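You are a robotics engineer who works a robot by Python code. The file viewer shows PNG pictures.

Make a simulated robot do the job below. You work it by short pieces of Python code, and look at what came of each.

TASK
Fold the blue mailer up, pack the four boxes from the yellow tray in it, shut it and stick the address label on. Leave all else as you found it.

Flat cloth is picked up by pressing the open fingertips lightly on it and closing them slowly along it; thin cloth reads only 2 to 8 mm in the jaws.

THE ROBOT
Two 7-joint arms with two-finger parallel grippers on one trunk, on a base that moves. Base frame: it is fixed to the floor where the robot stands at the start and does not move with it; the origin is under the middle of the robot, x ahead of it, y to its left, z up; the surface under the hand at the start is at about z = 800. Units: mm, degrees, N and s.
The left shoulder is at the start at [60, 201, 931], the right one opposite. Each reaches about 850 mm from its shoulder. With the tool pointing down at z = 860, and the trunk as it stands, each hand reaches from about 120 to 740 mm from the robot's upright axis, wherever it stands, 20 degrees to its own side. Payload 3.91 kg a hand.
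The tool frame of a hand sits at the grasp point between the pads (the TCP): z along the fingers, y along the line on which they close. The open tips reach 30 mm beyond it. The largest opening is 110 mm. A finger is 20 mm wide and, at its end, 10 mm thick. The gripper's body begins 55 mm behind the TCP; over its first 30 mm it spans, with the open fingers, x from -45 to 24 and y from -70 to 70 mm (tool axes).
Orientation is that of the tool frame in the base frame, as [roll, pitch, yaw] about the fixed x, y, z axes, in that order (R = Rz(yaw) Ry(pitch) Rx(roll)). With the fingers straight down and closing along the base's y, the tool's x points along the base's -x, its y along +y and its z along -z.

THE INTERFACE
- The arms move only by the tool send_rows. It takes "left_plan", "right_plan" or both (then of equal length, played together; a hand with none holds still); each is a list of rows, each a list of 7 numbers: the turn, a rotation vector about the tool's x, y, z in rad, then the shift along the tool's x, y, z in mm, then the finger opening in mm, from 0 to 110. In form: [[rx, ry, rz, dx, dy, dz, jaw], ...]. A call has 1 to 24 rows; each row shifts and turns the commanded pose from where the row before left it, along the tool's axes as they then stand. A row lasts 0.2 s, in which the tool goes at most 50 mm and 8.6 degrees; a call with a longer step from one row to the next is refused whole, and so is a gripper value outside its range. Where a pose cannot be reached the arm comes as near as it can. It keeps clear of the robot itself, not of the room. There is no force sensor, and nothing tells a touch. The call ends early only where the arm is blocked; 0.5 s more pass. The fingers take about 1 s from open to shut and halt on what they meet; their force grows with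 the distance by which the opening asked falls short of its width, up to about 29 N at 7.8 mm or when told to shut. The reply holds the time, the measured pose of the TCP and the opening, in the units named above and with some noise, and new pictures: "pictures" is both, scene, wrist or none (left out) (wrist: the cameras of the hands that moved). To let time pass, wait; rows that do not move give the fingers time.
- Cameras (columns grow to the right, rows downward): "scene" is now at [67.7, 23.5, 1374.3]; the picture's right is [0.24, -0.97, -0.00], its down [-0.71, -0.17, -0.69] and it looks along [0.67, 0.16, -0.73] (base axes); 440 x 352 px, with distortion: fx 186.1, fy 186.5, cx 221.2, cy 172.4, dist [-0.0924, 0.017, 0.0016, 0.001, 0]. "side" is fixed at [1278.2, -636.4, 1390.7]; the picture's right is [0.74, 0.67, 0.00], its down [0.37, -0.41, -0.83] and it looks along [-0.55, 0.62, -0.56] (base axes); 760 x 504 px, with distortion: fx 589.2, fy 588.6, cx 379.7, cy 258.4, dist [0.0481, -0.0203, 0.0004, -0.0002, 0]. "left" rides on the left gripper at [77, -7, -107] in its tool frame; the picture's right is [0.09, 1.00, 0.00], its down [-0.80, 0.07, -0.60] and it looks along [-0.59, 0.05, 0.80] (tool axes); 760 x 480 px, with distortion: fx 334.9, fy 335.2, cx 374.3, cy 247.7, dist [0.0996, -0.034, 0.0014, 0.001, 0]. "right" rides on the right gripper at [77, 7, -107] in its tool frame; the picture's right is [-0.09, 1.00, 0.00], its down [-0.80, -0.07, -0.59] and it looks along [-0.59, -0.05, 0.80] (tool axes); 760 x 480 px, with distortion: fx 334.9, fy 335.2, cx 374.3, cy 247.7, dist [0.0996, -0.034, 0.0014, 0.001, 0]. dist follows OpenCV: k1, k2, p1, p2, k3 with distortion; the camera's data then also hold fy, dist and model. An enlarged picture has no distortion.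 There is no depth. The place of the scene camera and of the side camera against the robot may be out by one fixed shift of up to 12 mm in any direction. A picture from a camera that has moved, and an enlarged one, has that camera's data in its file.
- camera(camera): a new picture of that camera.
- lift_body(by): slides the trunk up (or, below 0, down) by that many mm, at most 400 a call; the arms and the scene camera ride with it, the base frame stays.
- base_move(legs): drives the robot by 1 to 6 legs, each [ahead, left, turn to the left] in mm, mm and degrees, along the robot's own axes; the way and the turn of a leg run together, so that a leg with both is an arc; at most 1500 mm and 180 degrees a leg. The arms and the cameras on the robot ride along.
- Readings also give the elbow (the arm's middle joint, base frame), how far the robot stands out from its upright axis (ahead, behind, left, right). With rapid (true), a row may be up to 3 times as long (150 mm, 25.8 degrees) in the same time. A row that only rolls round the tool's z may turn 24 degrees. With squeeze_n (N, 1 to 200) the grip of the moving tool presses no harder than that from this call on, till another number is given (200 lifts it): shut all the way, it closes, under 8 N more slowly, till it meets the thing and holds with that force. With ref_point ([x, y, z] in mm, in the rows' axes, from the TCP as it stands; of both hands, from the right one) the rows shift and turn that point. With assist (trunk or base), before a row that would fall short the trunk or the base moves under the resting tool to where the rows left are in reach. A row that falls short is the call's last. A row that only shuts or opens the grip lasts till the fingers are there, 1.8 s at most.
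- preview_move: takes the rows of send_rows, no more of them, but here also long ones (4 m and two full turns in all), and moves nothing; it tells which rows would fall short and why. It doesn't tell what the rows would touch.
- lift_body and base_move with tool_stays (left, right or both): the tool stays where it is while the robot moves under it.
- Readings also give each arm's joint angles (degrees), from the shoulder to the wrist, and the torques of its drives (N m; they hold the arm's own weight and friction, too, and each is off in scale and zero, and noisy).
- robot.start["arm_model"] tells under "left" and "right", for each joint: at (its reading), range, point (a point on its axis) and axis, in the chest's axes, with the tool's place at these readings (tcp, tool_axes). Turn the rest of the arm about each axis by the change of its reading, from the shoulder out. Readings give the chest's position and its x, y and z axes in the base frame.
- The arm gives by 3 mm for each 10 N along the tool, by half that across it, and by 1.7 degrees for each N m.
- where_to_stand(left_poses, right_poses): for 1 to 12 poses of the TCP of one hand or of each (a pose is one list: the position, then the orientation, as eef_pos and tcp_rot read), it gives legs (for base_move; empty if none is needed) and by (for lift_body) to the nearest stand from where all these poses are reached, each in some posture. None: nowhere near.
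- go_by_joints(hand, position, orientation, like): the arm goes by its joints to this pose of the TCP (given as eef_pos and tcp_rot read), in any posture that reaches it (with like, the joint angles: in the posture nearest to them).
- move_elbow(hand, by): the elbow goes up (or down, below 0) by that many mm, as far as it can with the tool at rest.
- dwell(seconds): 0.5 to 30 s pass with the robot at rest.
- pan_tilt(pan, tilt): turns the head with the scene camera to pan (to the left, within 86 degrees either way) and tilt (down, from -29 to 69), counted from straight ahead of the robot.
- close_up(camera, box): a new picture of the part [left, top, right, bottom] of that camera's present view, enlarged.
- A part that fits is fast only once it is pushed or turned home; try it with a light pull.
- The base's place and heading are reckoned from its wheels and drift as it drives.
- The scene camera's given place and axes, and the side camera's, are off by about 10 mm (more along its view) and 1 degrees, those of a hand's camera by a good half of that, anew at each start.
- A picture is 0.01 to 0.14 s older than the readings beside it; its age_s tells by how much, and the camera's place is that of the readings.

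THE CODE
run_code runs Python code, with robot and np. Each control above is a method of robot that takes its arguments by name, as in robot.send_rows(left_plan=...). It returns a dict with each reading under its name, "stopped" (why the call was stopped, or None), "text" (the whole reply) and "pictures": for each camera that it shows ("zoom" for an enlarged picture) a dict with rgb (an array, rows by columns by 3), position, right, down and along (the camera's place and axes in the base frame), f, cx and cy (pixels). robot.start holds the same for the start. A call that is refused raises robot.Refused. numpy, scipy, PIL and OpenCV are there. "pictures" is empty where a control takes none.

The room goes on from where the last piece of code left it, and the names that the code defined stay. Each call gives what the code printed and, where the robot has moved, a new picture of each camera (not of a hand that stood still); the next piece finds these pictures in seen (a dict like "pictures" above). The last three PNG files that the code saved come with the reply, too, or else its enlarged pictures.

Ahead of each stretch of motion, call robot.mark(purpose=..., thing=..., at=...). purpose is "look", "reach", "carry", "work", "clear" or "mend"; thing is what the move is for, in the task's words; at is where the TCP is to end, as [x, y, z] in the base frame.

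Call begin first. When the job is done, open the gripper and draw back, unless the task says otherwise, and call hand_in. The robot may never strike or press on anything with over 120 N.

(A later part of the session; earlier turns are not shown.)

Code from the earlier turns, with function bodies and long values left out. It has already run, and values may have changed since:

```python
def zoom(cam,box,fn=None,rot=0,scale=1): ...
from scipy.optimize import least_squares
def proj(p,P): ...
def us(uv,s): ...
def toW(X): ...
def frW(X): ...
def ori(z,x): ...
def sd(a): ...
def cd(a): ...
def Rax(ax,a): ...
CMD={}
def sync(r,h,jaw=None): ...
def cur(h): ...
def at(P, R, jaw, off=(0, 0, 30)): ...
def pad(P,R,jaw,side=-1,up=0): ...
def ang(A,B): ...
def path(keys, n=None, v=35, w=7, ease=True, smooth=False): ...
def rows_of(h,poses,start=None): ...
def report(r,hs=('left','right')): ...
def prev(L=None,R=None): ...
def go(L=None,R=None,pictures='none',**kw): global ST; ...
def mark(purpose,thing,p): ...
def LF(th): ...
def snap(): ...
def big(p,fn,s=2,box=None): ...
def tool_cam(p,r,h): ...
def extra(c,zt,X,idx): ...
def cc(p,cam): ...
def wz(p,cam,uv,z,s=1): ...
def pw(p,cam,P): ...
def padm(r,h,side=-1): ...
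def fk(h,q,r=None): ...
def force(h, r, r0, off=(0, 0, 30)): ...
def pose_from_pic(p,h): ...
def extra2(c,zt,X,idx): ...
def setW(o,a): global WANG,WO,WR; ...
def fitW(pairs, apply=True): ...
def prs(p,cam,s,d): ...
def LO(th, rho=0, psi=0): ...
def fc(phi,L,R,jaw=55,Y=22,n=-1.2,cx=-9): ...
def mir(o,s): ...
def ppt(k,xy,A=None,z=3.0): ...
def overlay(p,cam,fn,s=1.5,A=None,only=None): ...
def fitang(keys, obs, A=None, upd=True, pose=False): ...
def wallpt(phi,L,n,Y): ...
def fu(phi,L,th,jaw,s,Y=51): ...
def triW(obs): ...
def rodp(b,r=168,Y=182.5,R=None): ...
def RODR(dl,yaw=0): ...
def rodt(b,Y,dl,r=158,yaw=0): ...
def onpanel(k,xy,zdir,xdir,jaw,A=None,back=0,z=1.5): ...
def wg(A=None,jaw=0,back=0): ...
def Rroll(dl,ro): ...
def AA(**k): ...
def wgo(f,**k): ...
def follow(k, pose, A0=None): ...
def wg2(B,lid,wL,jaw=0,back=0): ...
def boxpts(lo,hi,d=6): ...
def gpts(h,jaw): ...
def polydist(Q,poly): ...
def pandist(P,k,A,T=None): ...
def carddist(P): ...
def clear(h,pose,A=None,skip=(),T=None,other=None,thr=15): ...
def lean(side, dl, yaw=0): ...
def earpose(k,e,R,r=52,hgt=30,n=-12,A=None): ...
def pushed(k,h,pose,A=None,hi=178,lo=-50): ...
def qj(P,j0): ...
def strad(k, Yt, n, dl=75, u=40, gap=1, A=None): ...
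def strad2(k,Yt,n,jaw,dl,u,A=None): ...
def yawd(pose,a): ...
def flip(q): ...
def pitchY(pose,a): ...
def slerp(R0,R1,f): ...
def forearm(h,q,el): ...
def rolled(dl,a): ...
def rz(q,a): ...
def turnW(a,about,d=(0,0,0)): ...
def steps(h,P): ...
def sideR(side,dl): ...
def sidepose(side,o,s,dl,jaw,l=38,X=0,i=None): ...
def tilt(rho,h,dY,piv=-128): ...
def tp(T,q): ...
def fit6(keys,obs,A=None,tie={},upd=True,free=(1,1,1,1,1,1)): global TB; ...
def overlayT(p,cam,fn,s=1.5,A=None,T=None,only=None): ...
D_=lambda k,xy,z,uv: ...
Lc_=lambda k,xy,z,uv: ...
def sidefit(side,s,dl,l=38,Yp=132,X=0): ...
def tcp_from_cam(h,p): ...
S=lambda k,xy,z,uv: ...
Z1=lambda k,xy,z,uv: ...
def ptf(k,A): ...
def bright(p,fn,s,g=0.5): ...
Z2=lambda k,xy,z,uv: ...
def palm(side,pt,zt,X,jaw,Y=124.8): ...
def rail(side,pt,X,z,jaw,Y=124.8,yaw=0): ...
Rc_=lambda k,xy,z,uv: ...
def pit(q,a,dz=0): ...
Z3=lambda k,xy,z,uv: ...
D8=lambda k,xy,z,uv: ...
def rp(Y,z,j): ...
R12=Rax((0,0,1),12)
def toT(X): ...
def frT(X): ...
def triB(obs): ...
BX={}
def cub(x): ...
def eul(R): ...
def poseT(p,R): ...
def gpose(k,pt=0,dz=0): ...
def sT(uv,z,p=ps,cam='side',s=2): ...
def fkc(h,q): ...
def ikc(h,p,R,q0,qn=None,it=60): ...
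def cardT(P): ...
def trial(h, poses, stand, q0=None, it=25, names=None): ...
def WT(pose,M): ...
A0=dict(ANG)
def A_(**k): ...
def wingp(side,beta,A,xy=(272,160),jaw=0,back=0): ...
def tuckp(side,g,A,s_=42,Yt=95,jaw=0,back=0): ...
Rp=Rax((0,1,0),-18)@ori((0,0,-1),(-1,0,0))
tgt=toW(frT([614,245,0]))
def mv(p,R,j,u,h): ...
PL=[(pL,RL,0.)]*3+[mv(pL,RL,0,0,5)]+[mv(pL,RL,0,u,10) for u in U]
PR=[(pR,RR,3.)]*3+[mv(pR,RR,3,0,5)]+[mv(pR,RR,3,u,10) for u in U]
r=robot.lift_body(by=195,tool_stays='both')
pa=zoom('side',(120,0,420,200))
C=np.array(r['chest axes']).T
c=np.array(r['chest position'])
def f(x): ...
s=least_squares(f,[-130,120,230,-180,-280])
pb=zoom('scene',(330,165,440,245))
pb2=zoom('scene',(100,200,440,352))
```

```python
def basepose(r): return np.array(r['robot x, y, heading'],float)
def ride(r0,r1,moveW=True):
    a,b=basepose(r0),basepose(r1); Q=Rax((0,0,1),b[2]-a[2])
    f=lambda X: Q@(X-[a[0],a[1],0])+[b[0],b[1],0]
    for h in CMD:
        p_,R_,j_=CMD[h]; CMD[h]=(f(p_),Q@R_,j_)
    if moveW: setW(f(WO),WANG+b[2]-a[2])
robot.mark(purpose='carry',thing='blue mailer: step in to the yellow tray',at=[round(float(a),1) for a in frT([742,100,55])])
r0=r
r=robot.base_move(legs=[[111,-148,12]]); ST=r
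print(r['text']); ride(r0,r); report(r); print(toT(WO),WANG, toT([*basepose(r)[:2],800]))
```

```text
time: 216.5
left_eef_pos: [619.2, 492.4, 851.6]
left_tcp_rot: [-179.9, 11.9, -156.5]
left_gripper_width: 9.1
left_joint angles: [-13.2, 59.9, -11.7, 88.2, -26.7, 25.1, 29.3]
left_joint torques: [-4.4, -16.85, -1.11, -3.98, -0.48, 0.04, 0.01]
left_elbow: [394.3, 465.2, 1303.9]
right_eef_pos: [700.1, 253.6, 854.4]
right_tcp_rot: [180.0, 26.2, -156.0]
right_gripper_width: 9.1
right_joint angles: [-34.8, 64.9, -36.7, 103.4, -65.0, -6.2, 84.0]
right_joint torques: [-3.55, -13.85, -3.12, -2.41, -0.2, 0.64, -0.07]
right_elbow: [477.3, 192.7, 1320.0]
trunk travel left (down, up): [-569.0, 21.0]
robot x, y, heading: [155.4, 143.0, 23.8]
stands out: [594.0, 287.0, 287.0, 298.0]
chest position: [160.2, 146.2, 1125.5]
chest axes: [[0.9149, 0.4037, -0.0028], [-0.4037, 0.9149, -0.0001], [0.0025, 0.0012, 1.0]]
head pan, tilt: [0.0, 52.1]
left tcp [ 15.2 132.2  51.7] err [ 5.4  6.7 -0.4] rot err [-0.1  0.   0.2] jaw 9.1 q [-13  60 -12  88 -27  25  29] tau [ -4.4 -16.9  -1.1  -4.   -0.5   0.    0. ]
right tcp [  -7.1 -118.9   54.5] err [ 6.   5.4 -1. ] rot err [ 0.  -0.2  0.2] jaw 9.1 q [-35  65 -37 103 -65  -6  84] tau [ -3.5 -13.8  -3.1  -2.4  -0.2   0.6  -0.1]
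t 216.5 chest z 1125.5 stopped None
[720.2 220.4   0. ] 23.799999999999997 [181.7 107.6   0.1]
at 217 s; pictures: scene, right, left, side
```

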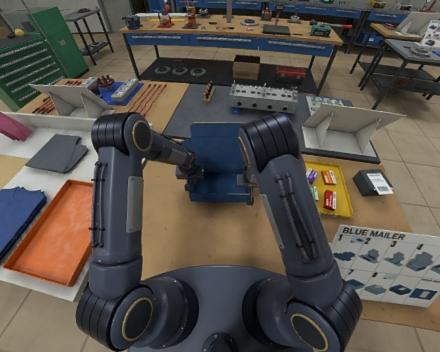

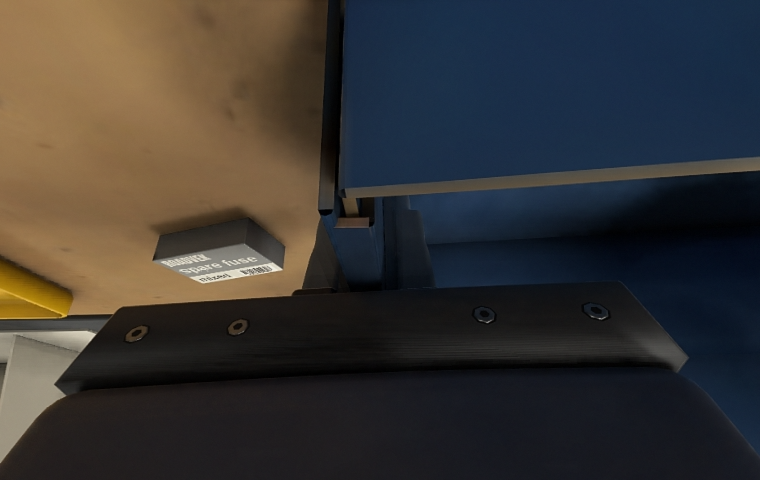

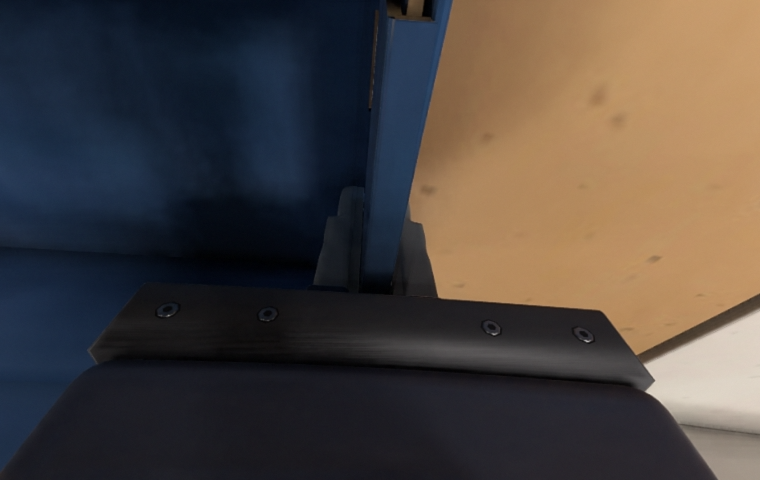

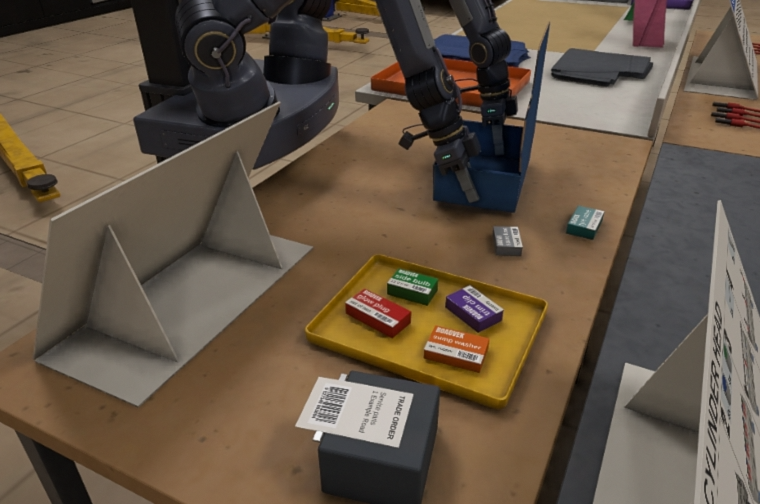

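```python
d=WR@np.array([4.9,5.1,0])
for h in CMD: CMD[h]=(CMD[h][0]+d,CMD[h][1],CMD[h][2])
setW(WO+d,WANG+0.15); report(r)
def standT(r):
    c=toT(r['chest position']); a=np.array(r['chest axes'])[0]; return (c[0],c[1],np.degrees(np.arctan2(a[1],a[0]))-12,c[2])
def MT(): o=toT(WO); return (o[0],o[1],WANG-12)
stand=standT(r); M=MT(); print(stand,M)
trial('right',[gpose(k,18) for k in BX],stand,names=list(BX),it=60)
trial('right',[WT(at((5,y,8),Rp,60),M) for y in (-42,42)],stand)
seq=[(0,0),(30,0),(60,0),(93,0),(93,25),(93,50)]
for h,s in (('left','L'),('right','R')):
    q=trial(h,[WT(wingp(s,20,A_(**{'w'+s:f,'lid':l})),M) for f,l in seq],stand,names=seq)
def tuckp(side,g,A,s_=42,Yt=95,jaw=0,back=0):
    s=1 if side=='L' else -1
    return onpanel('tuck',(317.5+s_,s*Yt),(sd(g),-s*cd(g),0),(cd(g),s*sd(g),0),jaw,A,back)
seq=[(0,50),(30,50),(60,50),(98,50),(98,72)]
for g in (20,):
    trial('left',[WT(tuckp('L',g,A_(tuck=t,lid=l)),M) for t,l in seq],stand,names=seq)
```

```text
left tcp [ 10.7 127.1  51.7] err [ 0.5  1.6 -0.4] rot err [-0.1  0.   0.2] jaw 9.1 q [-13  60 -12  88 -27  25  29] tau [ -4.4 -16.9  -1.1  -4.   -0.5   0.    0. ]
right tcp [ -12.3 -124.    54.5] err [ 1.1  0.2 -1. ] rot err [-0.  -0.2  0.2] jaw 9.1 q [-35  65 -37 103 -65  -6  84] tau [ -3.5 -13.8  -3.1  -2.4  -0.2   0.6  -0.1]
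t 216.5 chest z 1125.5 stopped None
(np.float64(187.09593483511205), np.float64(109.69772635827732), np.float64(11.80948961226597), np.float64(325.59999999999997)) (np.float64(723.9304054036321), np.float64(226.38500104809455), np.float64(11.949999999999996))
r green q [ 28  48  -5  94 -23  13  -6] err 0 0 elbow [ 540 -216  499] wrist [ 700 -210  231] card 86
r red q [ 35  46  -7  91 -17  14  -5] err 0 0 elbow [ 524 -242  497] wrist [ 684 -275  231] card 70
r purple q [ 16  61 -16  66 -18  29  28] err 0 0 elbow [ 591 -149  450] wrist [ 812 -176  231] card 93
r orange q [ 38  64   4  50 -14  40 -29] err 0 0 elbow [ 565 -250  403] wrist [ 818 -311  231] card 61
r 0 q [-21  66  -8  89 -53  22  65] err 0 0 elbow [556  41 493] wrist [666 171 231] card 165
r 1 q [-27  73  -3  80 -51  30  69] err 0 0 elbow [545  85 472] wrist [649 253 231] card 173
l (0, 0) q [  4  58   6  48  -6  76 -88] err 0 0 elbow [467 454 488] wrist [769 482 412] card 519
l (30, 0) q [ -1  47   0  70  -3  56 -59] err 0 0 elbow [429 445 544] wrist [712 453 414] card 519
l (60, 0) q [-12  42 -10  82  -7  42 -22] err 0 0 elbow [411 406 578] wrist [678 400 415] card 519
l (93, 0) q [-27  45 -22  85 -14  40  23] err 0 0 elbow [416 341 588] wrist [676 330 416] card 486
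l (93, 25) q [-53  52 -50 116 -14 -11  39] err 0 0 elbow [386 226 595] wrist [546 302 337] card 415
l (93, 50) q [-51  75 -42 128  20 -62  29] err 0 0 elbow [447 156 494] wrist [461 284 210] card 338
r (0, 0) q [  6  59  14  47 -12  77 -85] err 0 0 elbow [ 585 -101  480] wrist [868  11 412] card 120
r (30, 0) q [  3  48   8  70 -10  56 -54] err 0 0 elbow [ 548 -112  536] wrist [805  15 414] card 147
r (60, 0) q [ -8  42  -2  82 -15  42 -16] err 0 0 elbow [518 -85 572] wrist [752  49 415] card 167
r (93, 0) q [-23  45 -14  84 -23  41  30] err 0 0 elbow [498 -26 584] wrist [722 112 416] card 181
r (93, 25) q [-56  55 -53 116 -25 -12  52] err 0 0 elbow [407 100 588] wrist [592  85 337] card 189
r (93, 50) q [-56  79 -46 128  20 -59  34] err 0 0 elbow [418 194 480] wrist [507  67 210] card 182
l (0, 50) q [36 73 30 72 37 92  1] err 0 0 elbow [416 580 354] wrist [654 534 158] card 519
l (30, 50) q [ 35  71  30  71  29  91 -26] err 0 0 elbow [418 577 365] wrist [663 536 176] card 519
l (60, 50) q [ 33  68  28  73  25  85 -55] err 0 0 elbow [418 573 387] wrist [662 536 196] card 519
l (98, 50) q [ 34  63  27  78  23  72 -91] err 0 0 elbow [407 575 411] wrist [647 533 216] card 519
l (98, 72) q [  40   67   29   86   21   58 -117] err 0 0 elbow [389 595 385] wrist [603 524 169] card 519
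at 217 s; pictures: none, as the robot has not moved
```

```python
def TW(pose): return (toW(frT(pose[0])),WR.T@R12@pose[1],pose[2])
def up(pose,dz,j=None,d=(0,0)): return (pose[0]+[d[0],d[1],dz],pose[1],pose[2] if j is None else float(j))
PT=16
def gp(k,dz=0,jaw=None):
    cx,cy,yaw,l,w,zt,h=BX[k]
    R=Rax((0,0,1),yaw)@Rax((0,1,0),-PT)@ori((0,0,-1),(-1,0,0))
    return TW(at((cx+2*cd(yaw),cy+2*sd(yaw),11+dz),R,w+24 if jaw is None else jaw))
L0=cur('left'); R0=cur('right')
dnL=[up(L0,-6),up(L0,-10),up(L0,-10,34),up(L0,-10,34)]
dnR=[up(R0,-6),up(R0,-10),up(R0,-10,34),up(R0,-10,34)]
Lw=wingp('L',20,A_(B=86),jaw=36,back=75)
Lm=(np.array([15,185,235.]),slerp(L0[1],Lw[1],0.35),36.)
PL=path([dnL[-1],up(L0,85,34),Lm,Lw],n=20,smooth=True)
Rg=gp('purple',70)
PR=path([dnR[-1],up(R0,85,34,(-10,0)),(np.array([-10,-220,160.]),slerp(R0[1],Rg[1],0.3),50.),Rg],n=20,smooth=True)
PL=qj(PL,34);PR=qj(PR,34)
print(steps('left',dnL+PL),steps('right',dnR+PR))
for i in range(0,20,2): print(i,PL[i][0],clear('left',PL[i],A_())[:2],PR[i][0],clear('right',PR[i],A_())[:2])
prev(dnL+PL,dnR+PR)
```

```text
(np.float64(5.8), np.float64(28.7)) (np.float64(2.8), np.float64(30.6))
0 [ 10.2 125.5  57. ] [(12.0, 'f+', 'oL'), (12.0, 'f+', 'sL')] [ -15.7 -124.3   60.1] [(11.7, 'f-', 'oR'), (11.7, 'f-', 'sR')]
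2 [ 10.2 125.5 114.3] [(12.6, 'f+', 'oL'), (12.6, 'f+', 'sL')] [ -21.9 -124.3  113.5] [(12.2, 'f-', 'oR'), (12.2, 'f-', 'sR')]
4 [ 10.4 131.3 161.5] [] [ -23.4 -125.2  142.8] []
6 [ 12.  159.8 202.6] [] [ -18.1 -166.2  155.3] []
8 [ 14.5 183.8 231.9] [] [  -9.6 -222.4  160. ] []
10 [ 20.  188.3 249.2] [] [  -0.5 -267.3  158.6] []
12 [ 32.1 191.5 264.4] [] [  10.2 -312.   154.2] []
14 [ 49.7 193.8 276.6] [] [  22.7 -356.3  145.8] []
16 [ 71.9 195.3 285.1] [] [  36.8 -400.3  132.7] []
18 [ 96.4 195.9 288.8] [] [  51.8 -442.   114.9] []
preview 24 every row is in reach
at 217 s; pictures: scene, side
```

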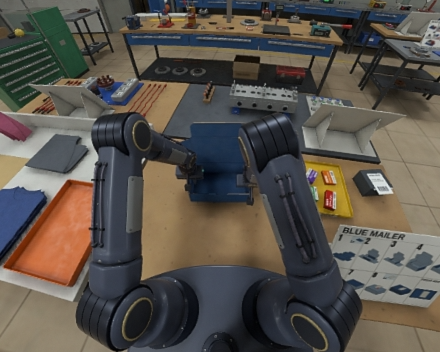

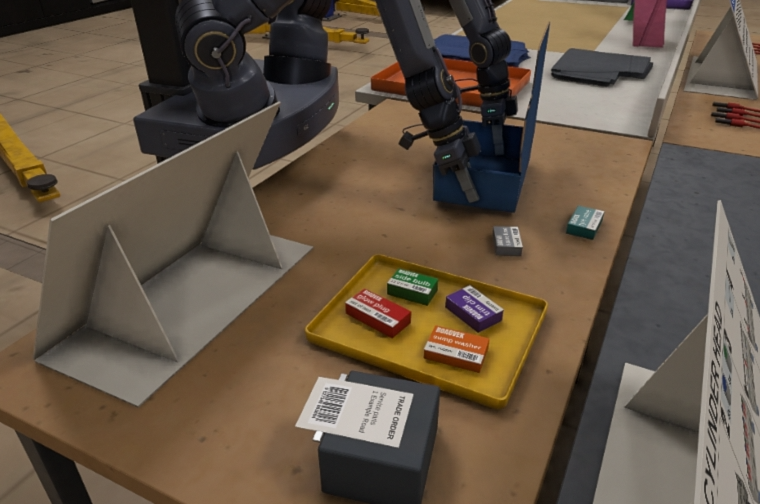

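```python
mark('carry','blue mailer: set it down beside the tray',dnR[-1][0])
r=go(dnL,dnR)
pa=zoom('side',(400,10,580,230)); big(pa,'a.png',2)
pl=robot.camera(camera='left')['pictures']['left']; bright(pl,'b.png',1.5,0.55)
pr=robot.camera(camera='right')['pictures']['right']; bright(pr,'c.png',1.5,0.55)
```

```text
left tcp [ 11.1 127.2  42.7] err [0.9 1.7 0.6] rot err [-0.2  0.2  0.2] jaw 34.1 q [-13  61 -12  87 -27  24  29] tau [ -6.2 -16.9   1.   -3.6  -0.   -0.1   0.1]
right tcp [ -12.1 -124.4   45. ] err [ 1.4 -0.1 -0.5] rot err [-0.1  0.  -0. ] jaw 34.4 q [-35  67 -38 103 -64  -8  84] tau [ -4.7 -13.9  -1.8  -3.2   0.    0.    0.2]
t 217.8 chest z 1125.5 stopped None
at 218 s; pictures: scene, right, left, side, a.png, b.png, c.png
```

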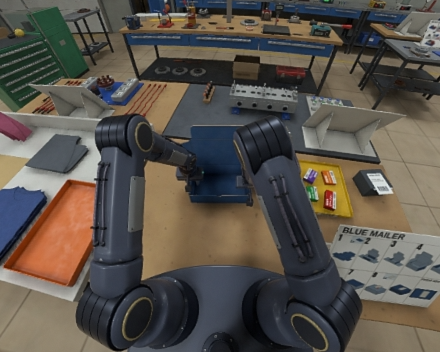

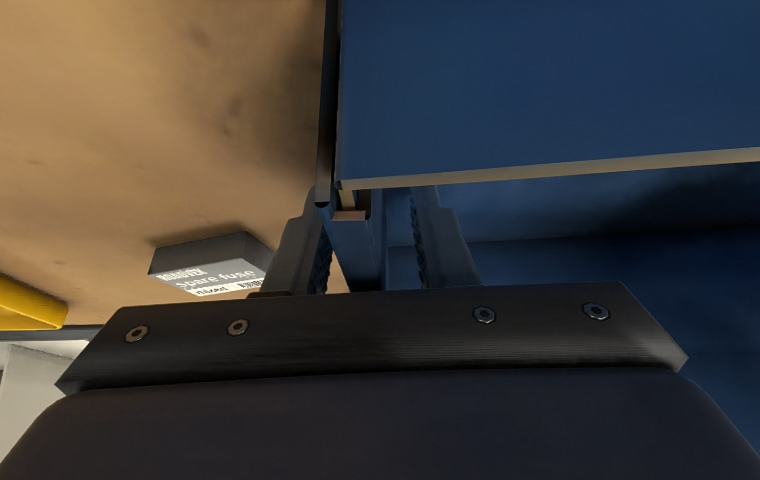

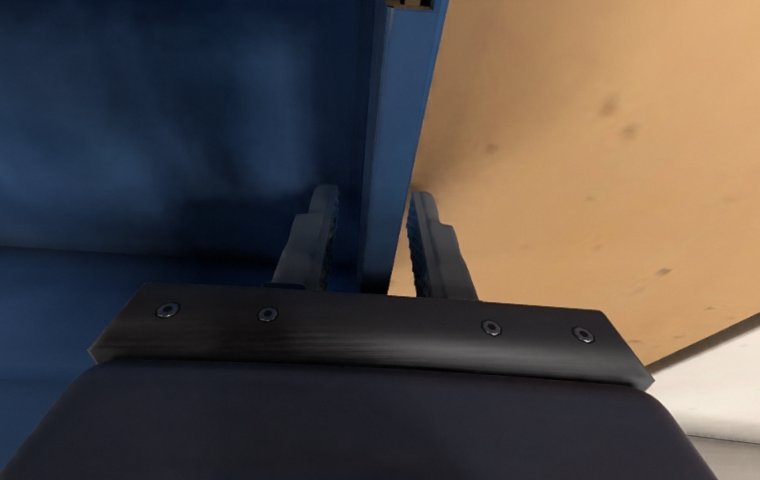

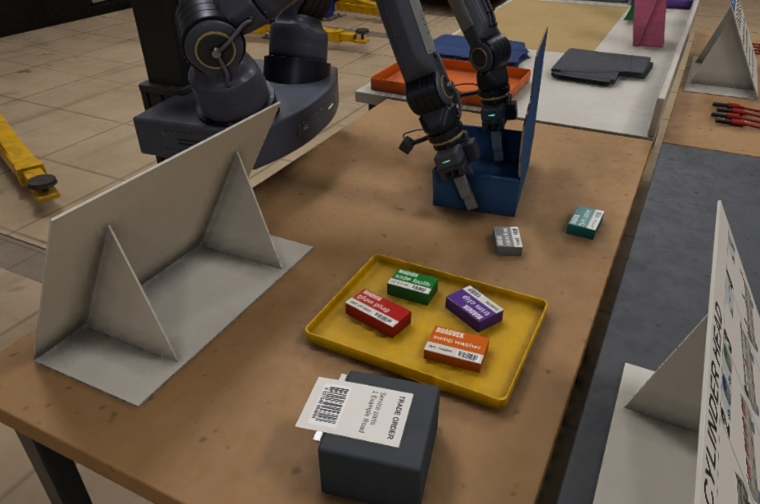

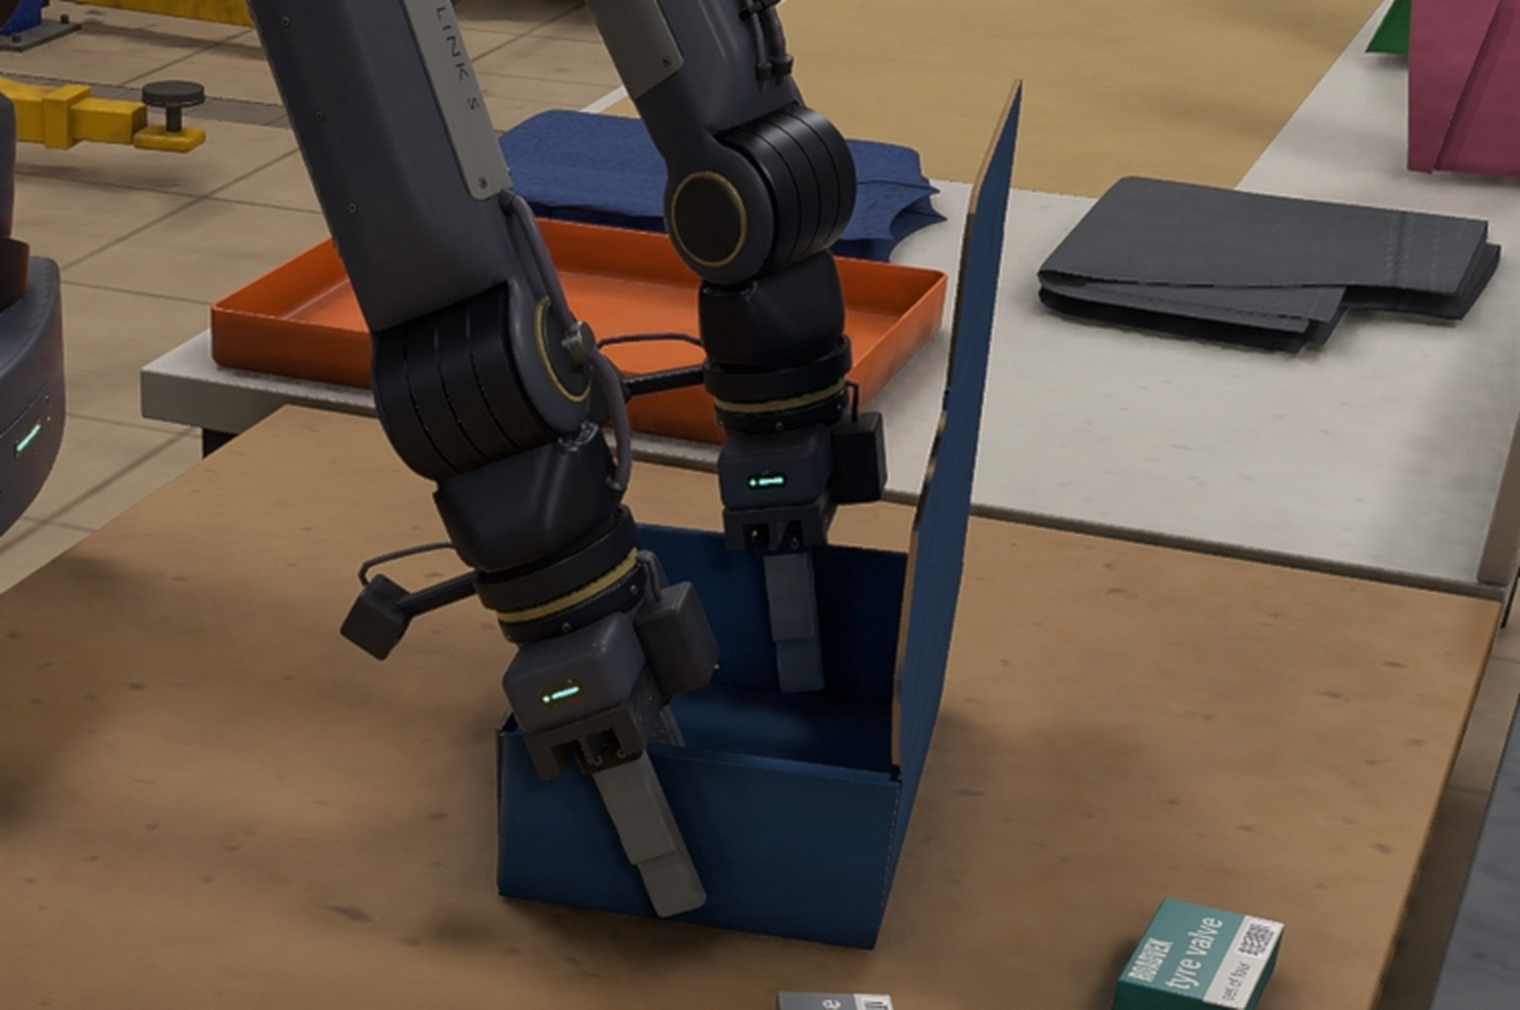

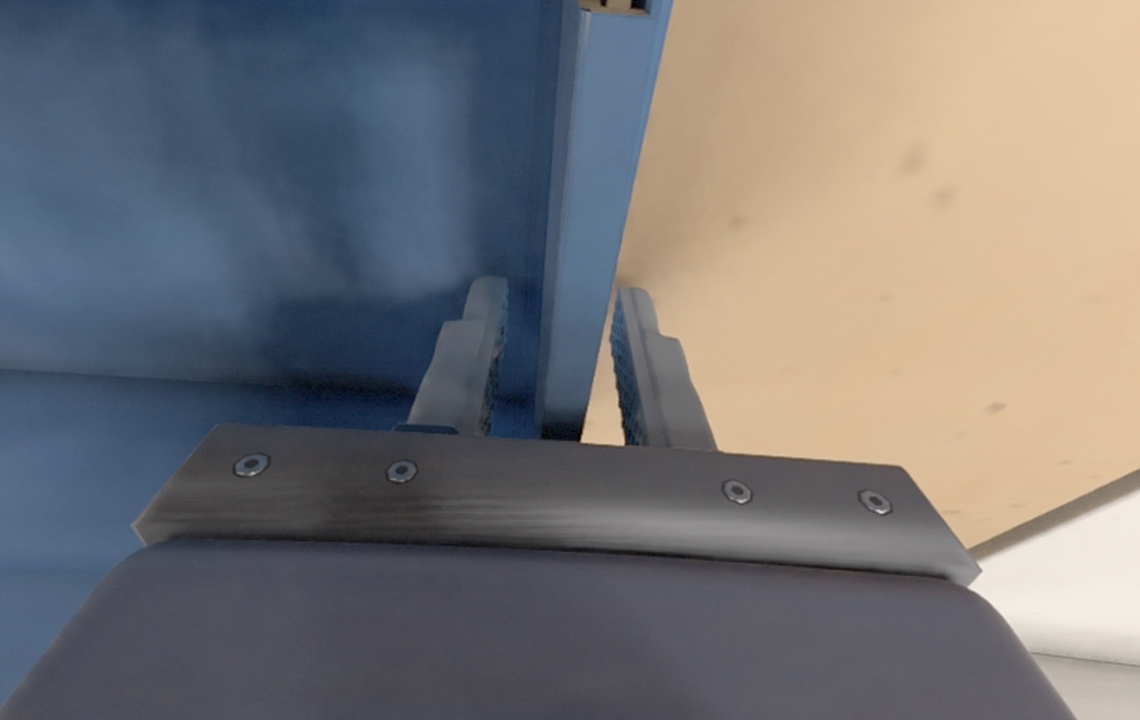

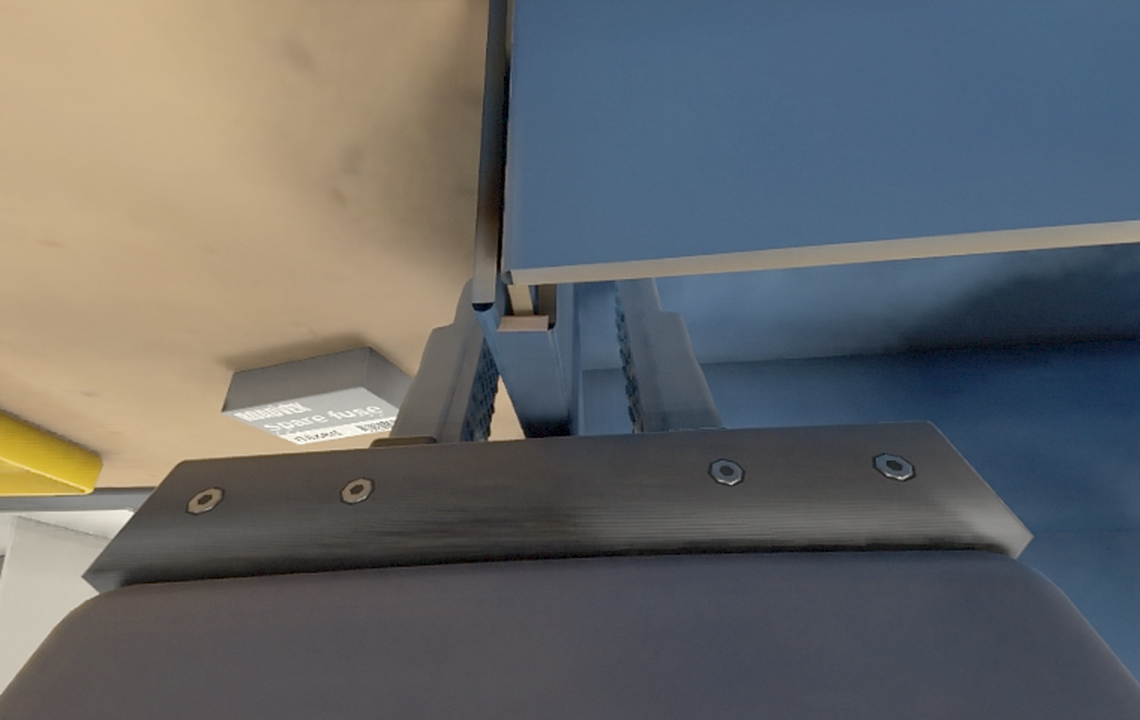

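```python
mark('reach','purple box in the yellow tray',PR[-1][0])
r=go(PL,PR)
print(toT(r['right_elbow']),toT(r['left_elbow']))
pr=robot.camera(camera='right')['pictures']['right']; big(pr,'a.png',2)
pl=robot.camera(camera='left')['pictures']['left']; bright(pl,'b.png',2,0.6)
```

```text
left tcp [101.3 196.6 289.1] err [-1.3  0.7  0.1] rot err [-0.1 -0.1  0.5] jaw 34.1 q [  7  60  24  31 -20  95 -84] tau [ -6.9 -19.5   2.2  -4.5   0.4   0.1   0.1]
right tcp [  55.3 -453.   109.9] err [-0.2 -1.2  0.1] rot err [ 0.2 -0.1  0.1] jaw 73.5 q [ 23  52   1  67 -34  42  34] tau [ -5.7 -17.3   1.8  -5.3  -0.1  -0.1   0.2]
t 223.0 chest z 1125.9 stopped None
[ 558.2 -190.1  486. ] [467.5 470.8 466.2]
at 223 s; pictures: scene, right, left, side, a.png, b.png
```

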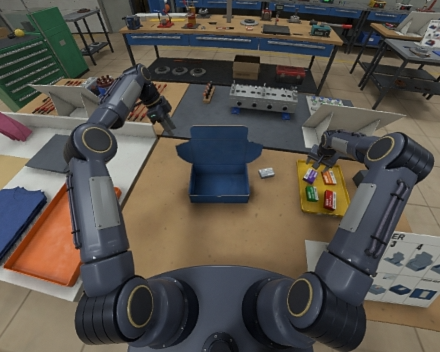

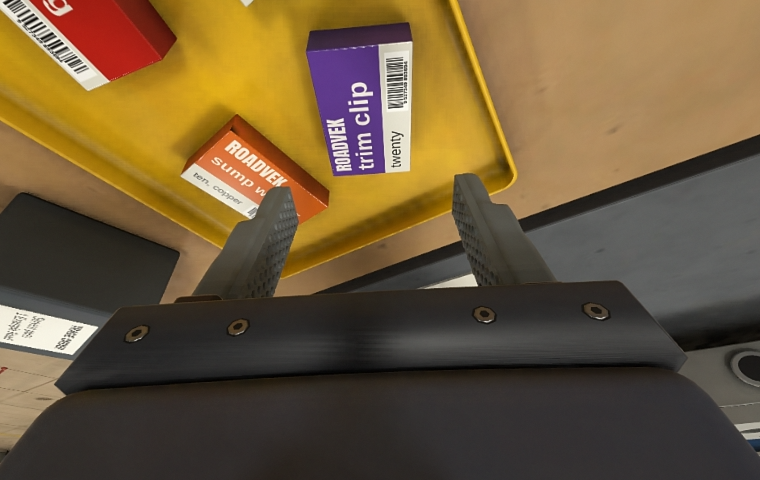

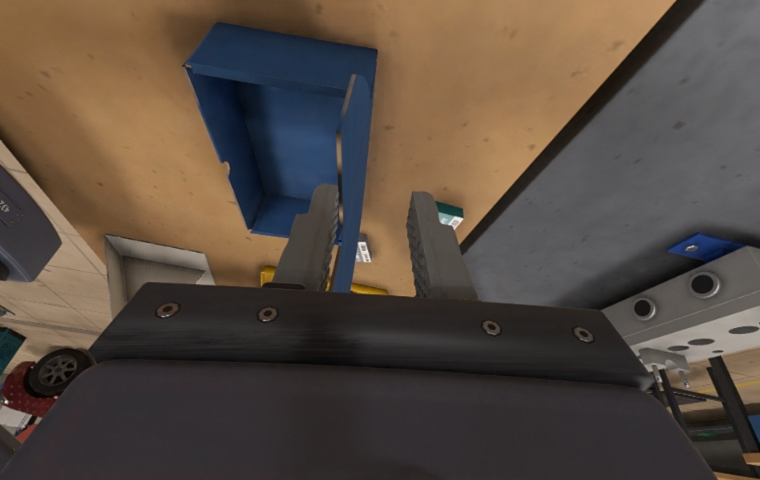

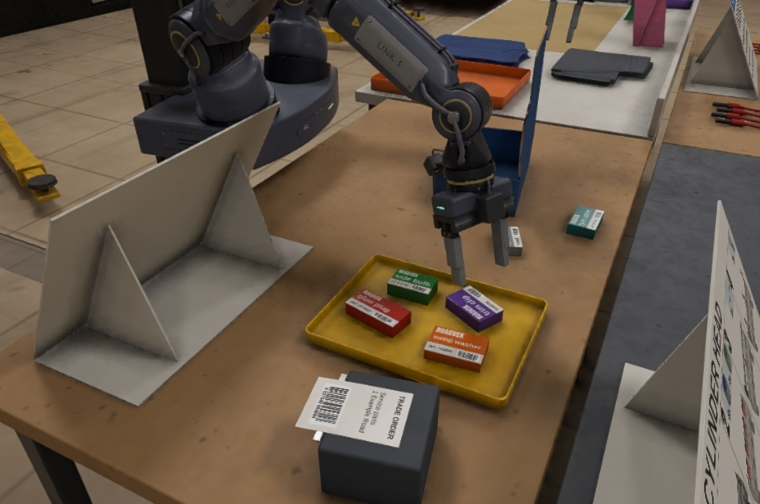

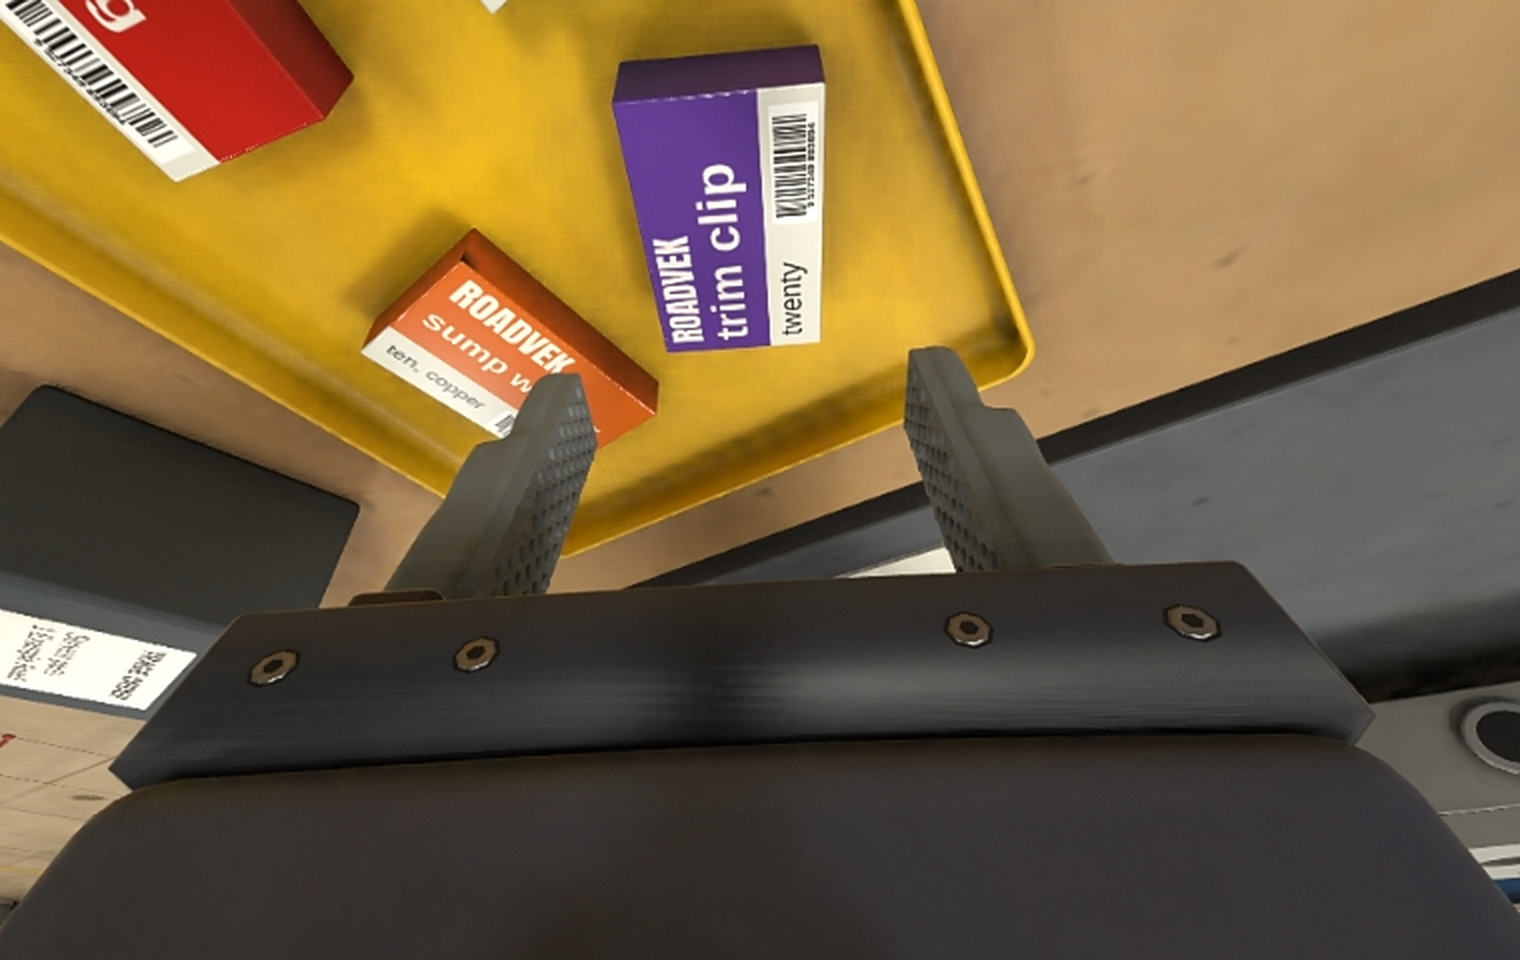

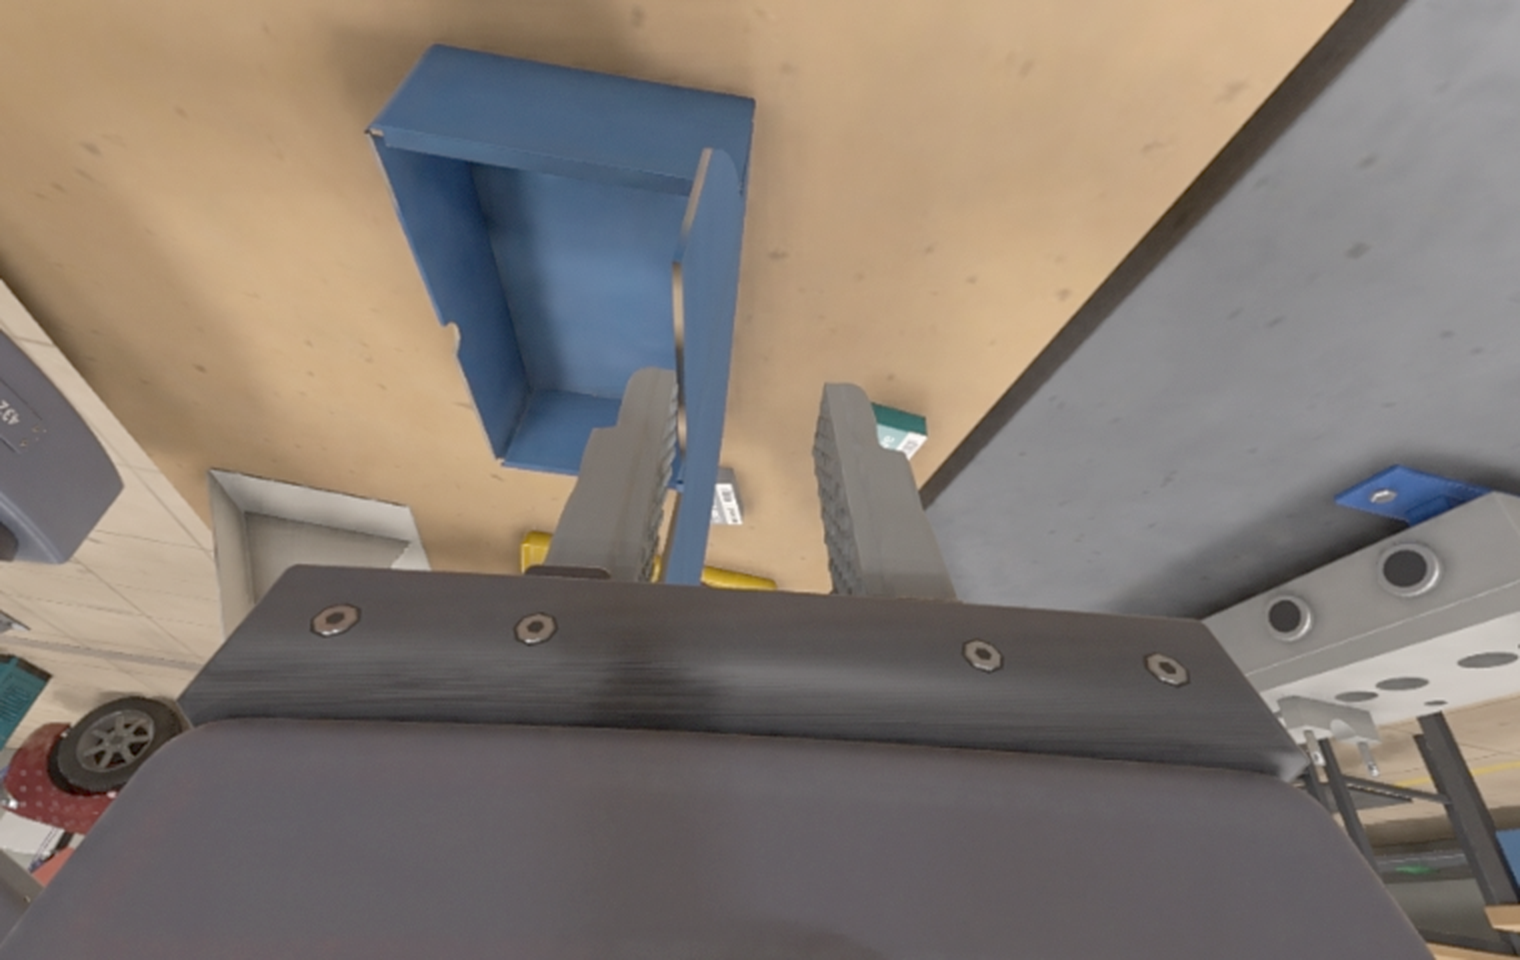

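```python
obs=[('purple',0,0,(825,83)),('purple',1,0,(820,343)),('purple',2,0,(667,351)),('purple',3,0,(614,101)),('purple',0,1,(819,44)),('purple',3,1,(620,62)),
('orange',0,0,(461,262)),('orange',3,0,(361,351)),('orange',1,0,(657,413)),('orange',0,1,(474,229)),('red',1,0,(323,120)),('red',2,0,(178,181)),('red',1,1,(353,77)),('green',2,0,(495,12))]
cT=np.array([830,-250,0.])
def f(x):
    Q=Rax((0,0,1),x[3]); e=[]
    for k,i,b,uv in obs:
        Pn=cub(BX[k][:6])[i]-[0,0,b*(BX[k][6]+x[4])]; Pn=Q@(Pn-cT)+cT+x[:3]
        e.append(proj(cc(pr,'right'),frT([Pn]))[0]-us(uv,2))
    return np.concatenate(e)
s=least_squares(f,[0,0,0,0,0]); print(s.x,np.linalg.norm(s.fun.reshape(-1,2),axis=1)); DR=s.x
pb=zoom('scene',(165,115,275,215)); bright(pb,'a.png',2.5,0.6)
overlay(pb,'scene','b.png',2.5,A_())
overlay(pl,'left','c.png',2,A_())
```

```text
[-2.5  0.7 -1.2 -0.2  0.2] [0.6 0.7 0.6 1.3 0.4 0.2 0.5 1.4 1.3 0.9 1.6 0.4 1.3 0.2]
at 223 s; pictures: a.png, b.png, c.png
```

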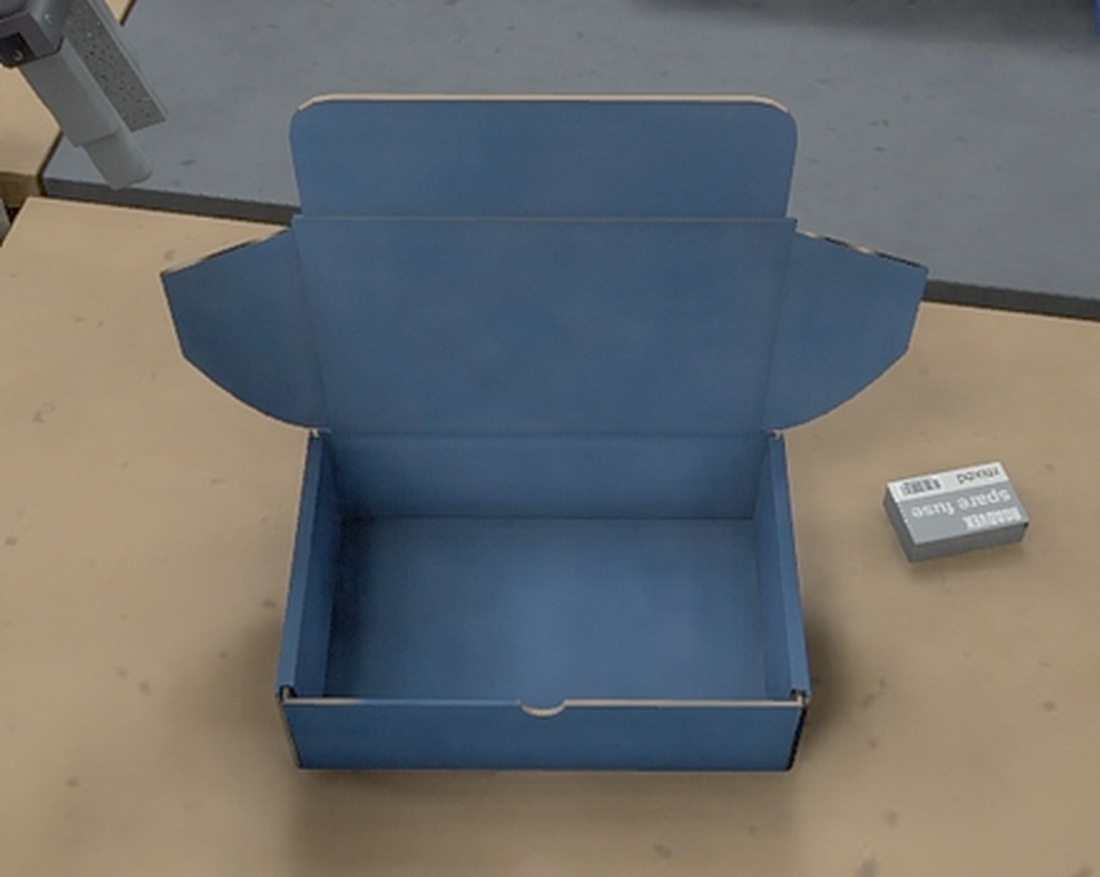

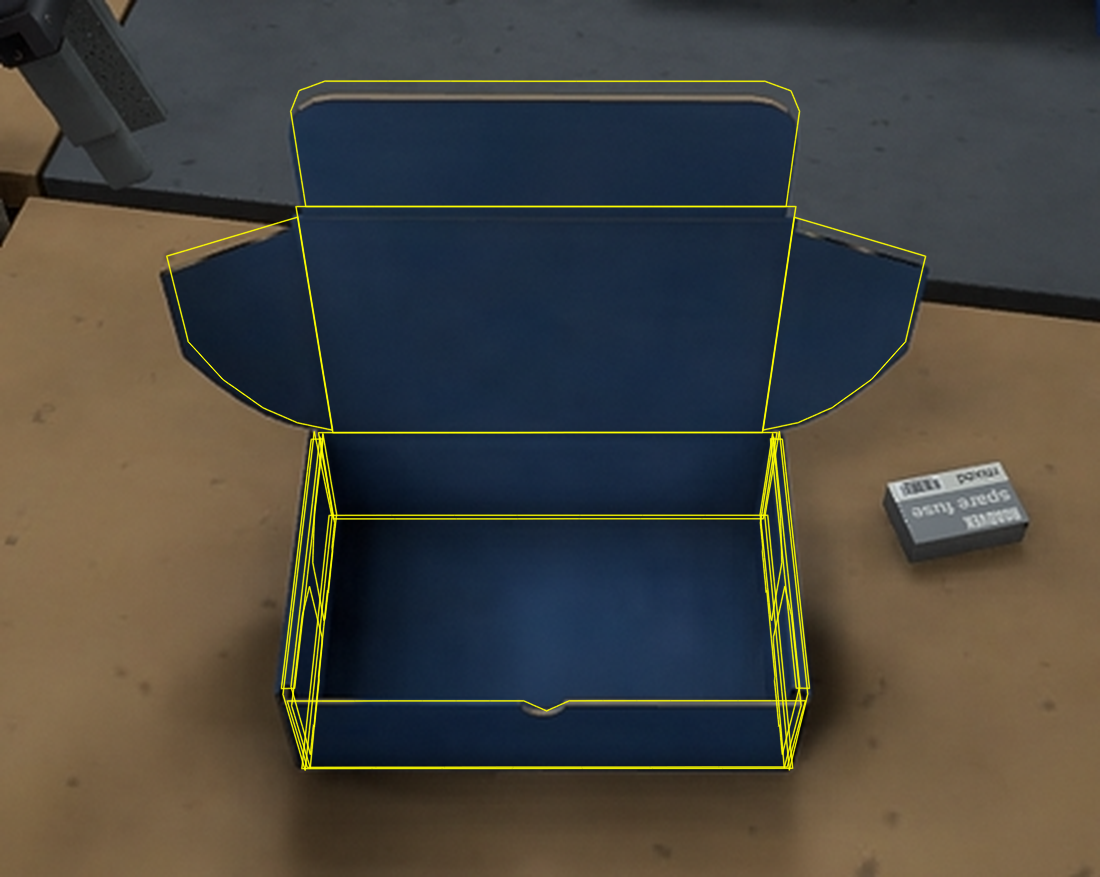

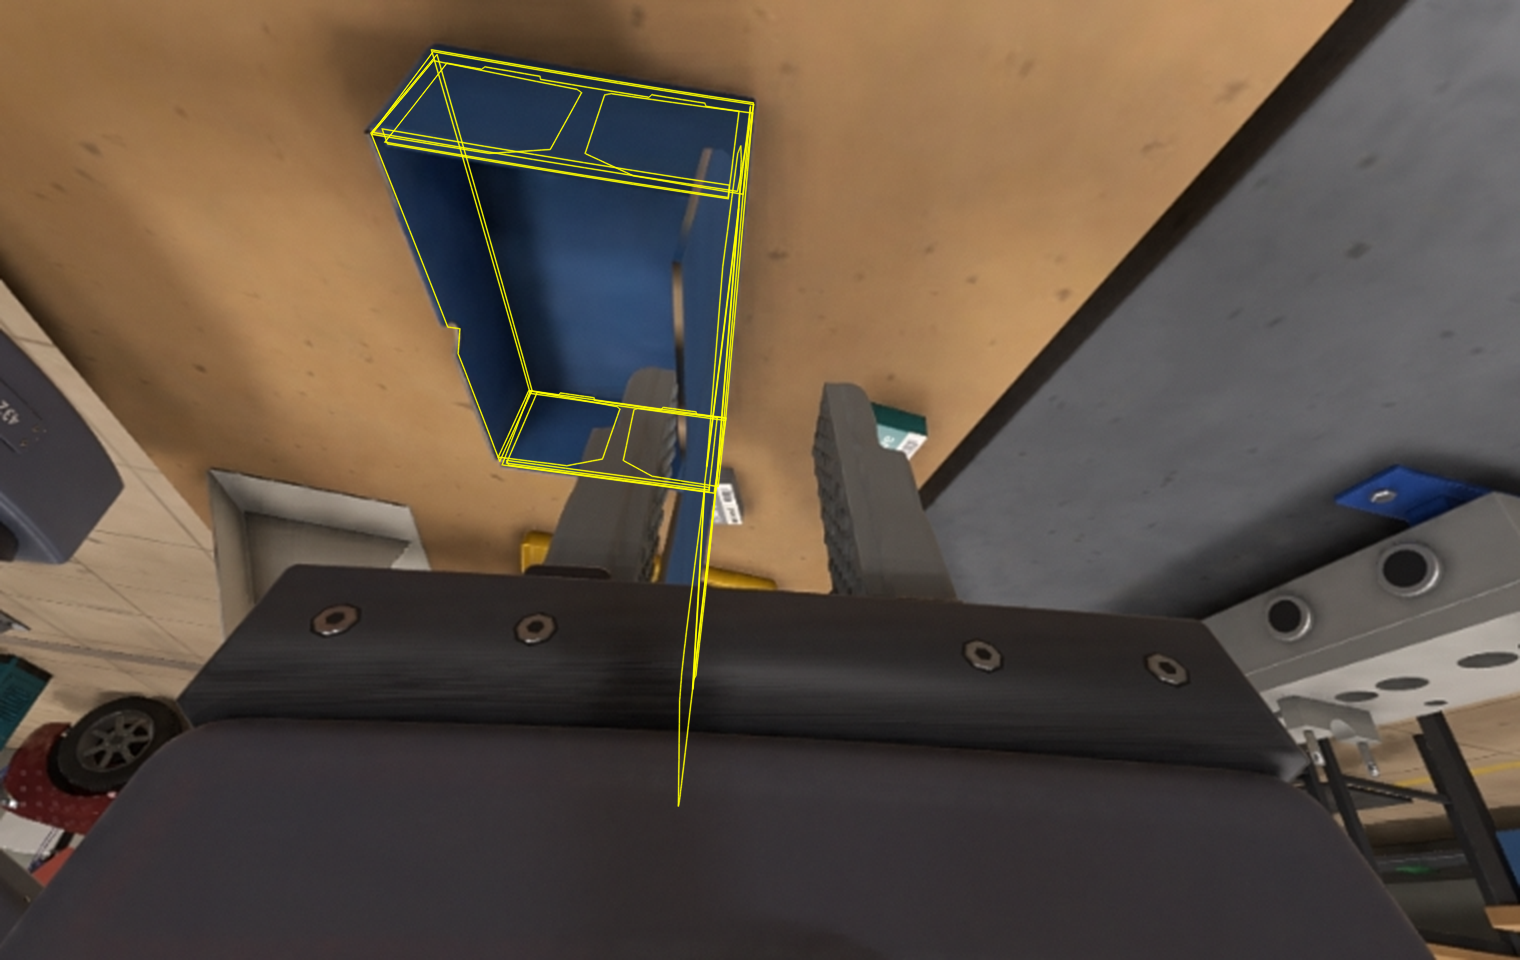

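```python
for k in BX:
    c_=Rax((0,0,1),DR[3])@(np.r_[BX[k][:2],0]-cT)+cT+DR[:3]; BX[k][:2]=c_[:2]; BX[k][2]+=DR[3]; BX[k][5]+=DR[2]
A0.update(lid=3,wL=5,wR=1)
ZT=10.5; ZF=4.0
def gp(k,dz=0,jaw=None):
    cx,cy,yaw,l,w,zt,h=BX[k]
    R=Rax((0,0,1),yaw)@Rax((0,1,0),-PT)@ori((0,0,-1),(-1,0,0))
    return TW(at((cx+2*cd(yaw),cy+2*sd(yaw),ZT+dz),R,w+24 if jaw is None else jaw))
Rp=Rax((0,1,0),-PT)@ori((0,0,-1),(-1,0,0))
def pp(Y,zb,jaw,X=4): return at((X+2,Y,zb+ZT-ZF),Rp,jaw)
def carry_path(k,Y,zb):
    j=BX[k][4]-5; g=gp(k,0,j); e=pp(Y,zb+0.8,j)
    k1=up(g,45); k2=(np.array([0.55*g[0][0]-5,0.6*g[0][1]+0.4*-150,135.]),slerp(g[1],Rp,0.45),j)
    k3=at((0,-160,125),Rp,j); k4=at((4,Y-12,108) if Y>0 else (4,Y-6,112),Rp,j); k5=up(e,25)
    return path([g,k1,k2,k3,k4,k5,e],v=44,smooth=True)
def grab(k):
    g=gp(k); j=BX[k][4]-5
    return path([cur('right'),up(g,25),g],v=24,smooth=True)+[up(g,0,j)]*2
G=grab('purple'); Cp=carry_path('purple',42,3)
print(len(G),len(Cp),steps('right',G+Cp))
for i,q in enumerate(Cp): print(i,q[0],clear('right',q,A_(),other=cur('left'),thr=25)[:3])
prev(None,Cp)
```

```text
6 18 (np.float64(4.9), np.float64(47.5))
0 [  53.4 -450.8   59.5] []
1 [  53.2 -450.1   88.6] []
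2 [  47.6 -427.7  108.1] []
3 [  37.3 -386.   122.8] []
4 [  26.8 -341.5  132.9] []
5 [  18.3 -304.6  139.6] []
6 [   8.8 -267.4  145.4] []
7 [  -0.1 -229.6  150. ] []
8 [  -6.4 -191.5  153. ] []
9 [  -8.3 -153.4  153.8] []
10 [  -7.9 -109.5  153. ] []
11 [ -7.1 -62.  150.8] []
12 [ -6.1 -18.  147.1] []
13 [ -5.1  15.5 142. ] []
14 [ -4.1  32.  134.1] []
15 [-2.7 39.9 96.4] []
16 [-2.3 42.  56.6] [(22.0, 'f+', 'base'), (22.0, 'f-', 'base')]
17 [-2.3 42.  39.1] [(4.5, 'f+', 'base'), (4.5, 'f-', 'base'), (7.5, 'f+', 'table')]
preview 18 every row is in reach
at 223 s; pictures: scene, side
```

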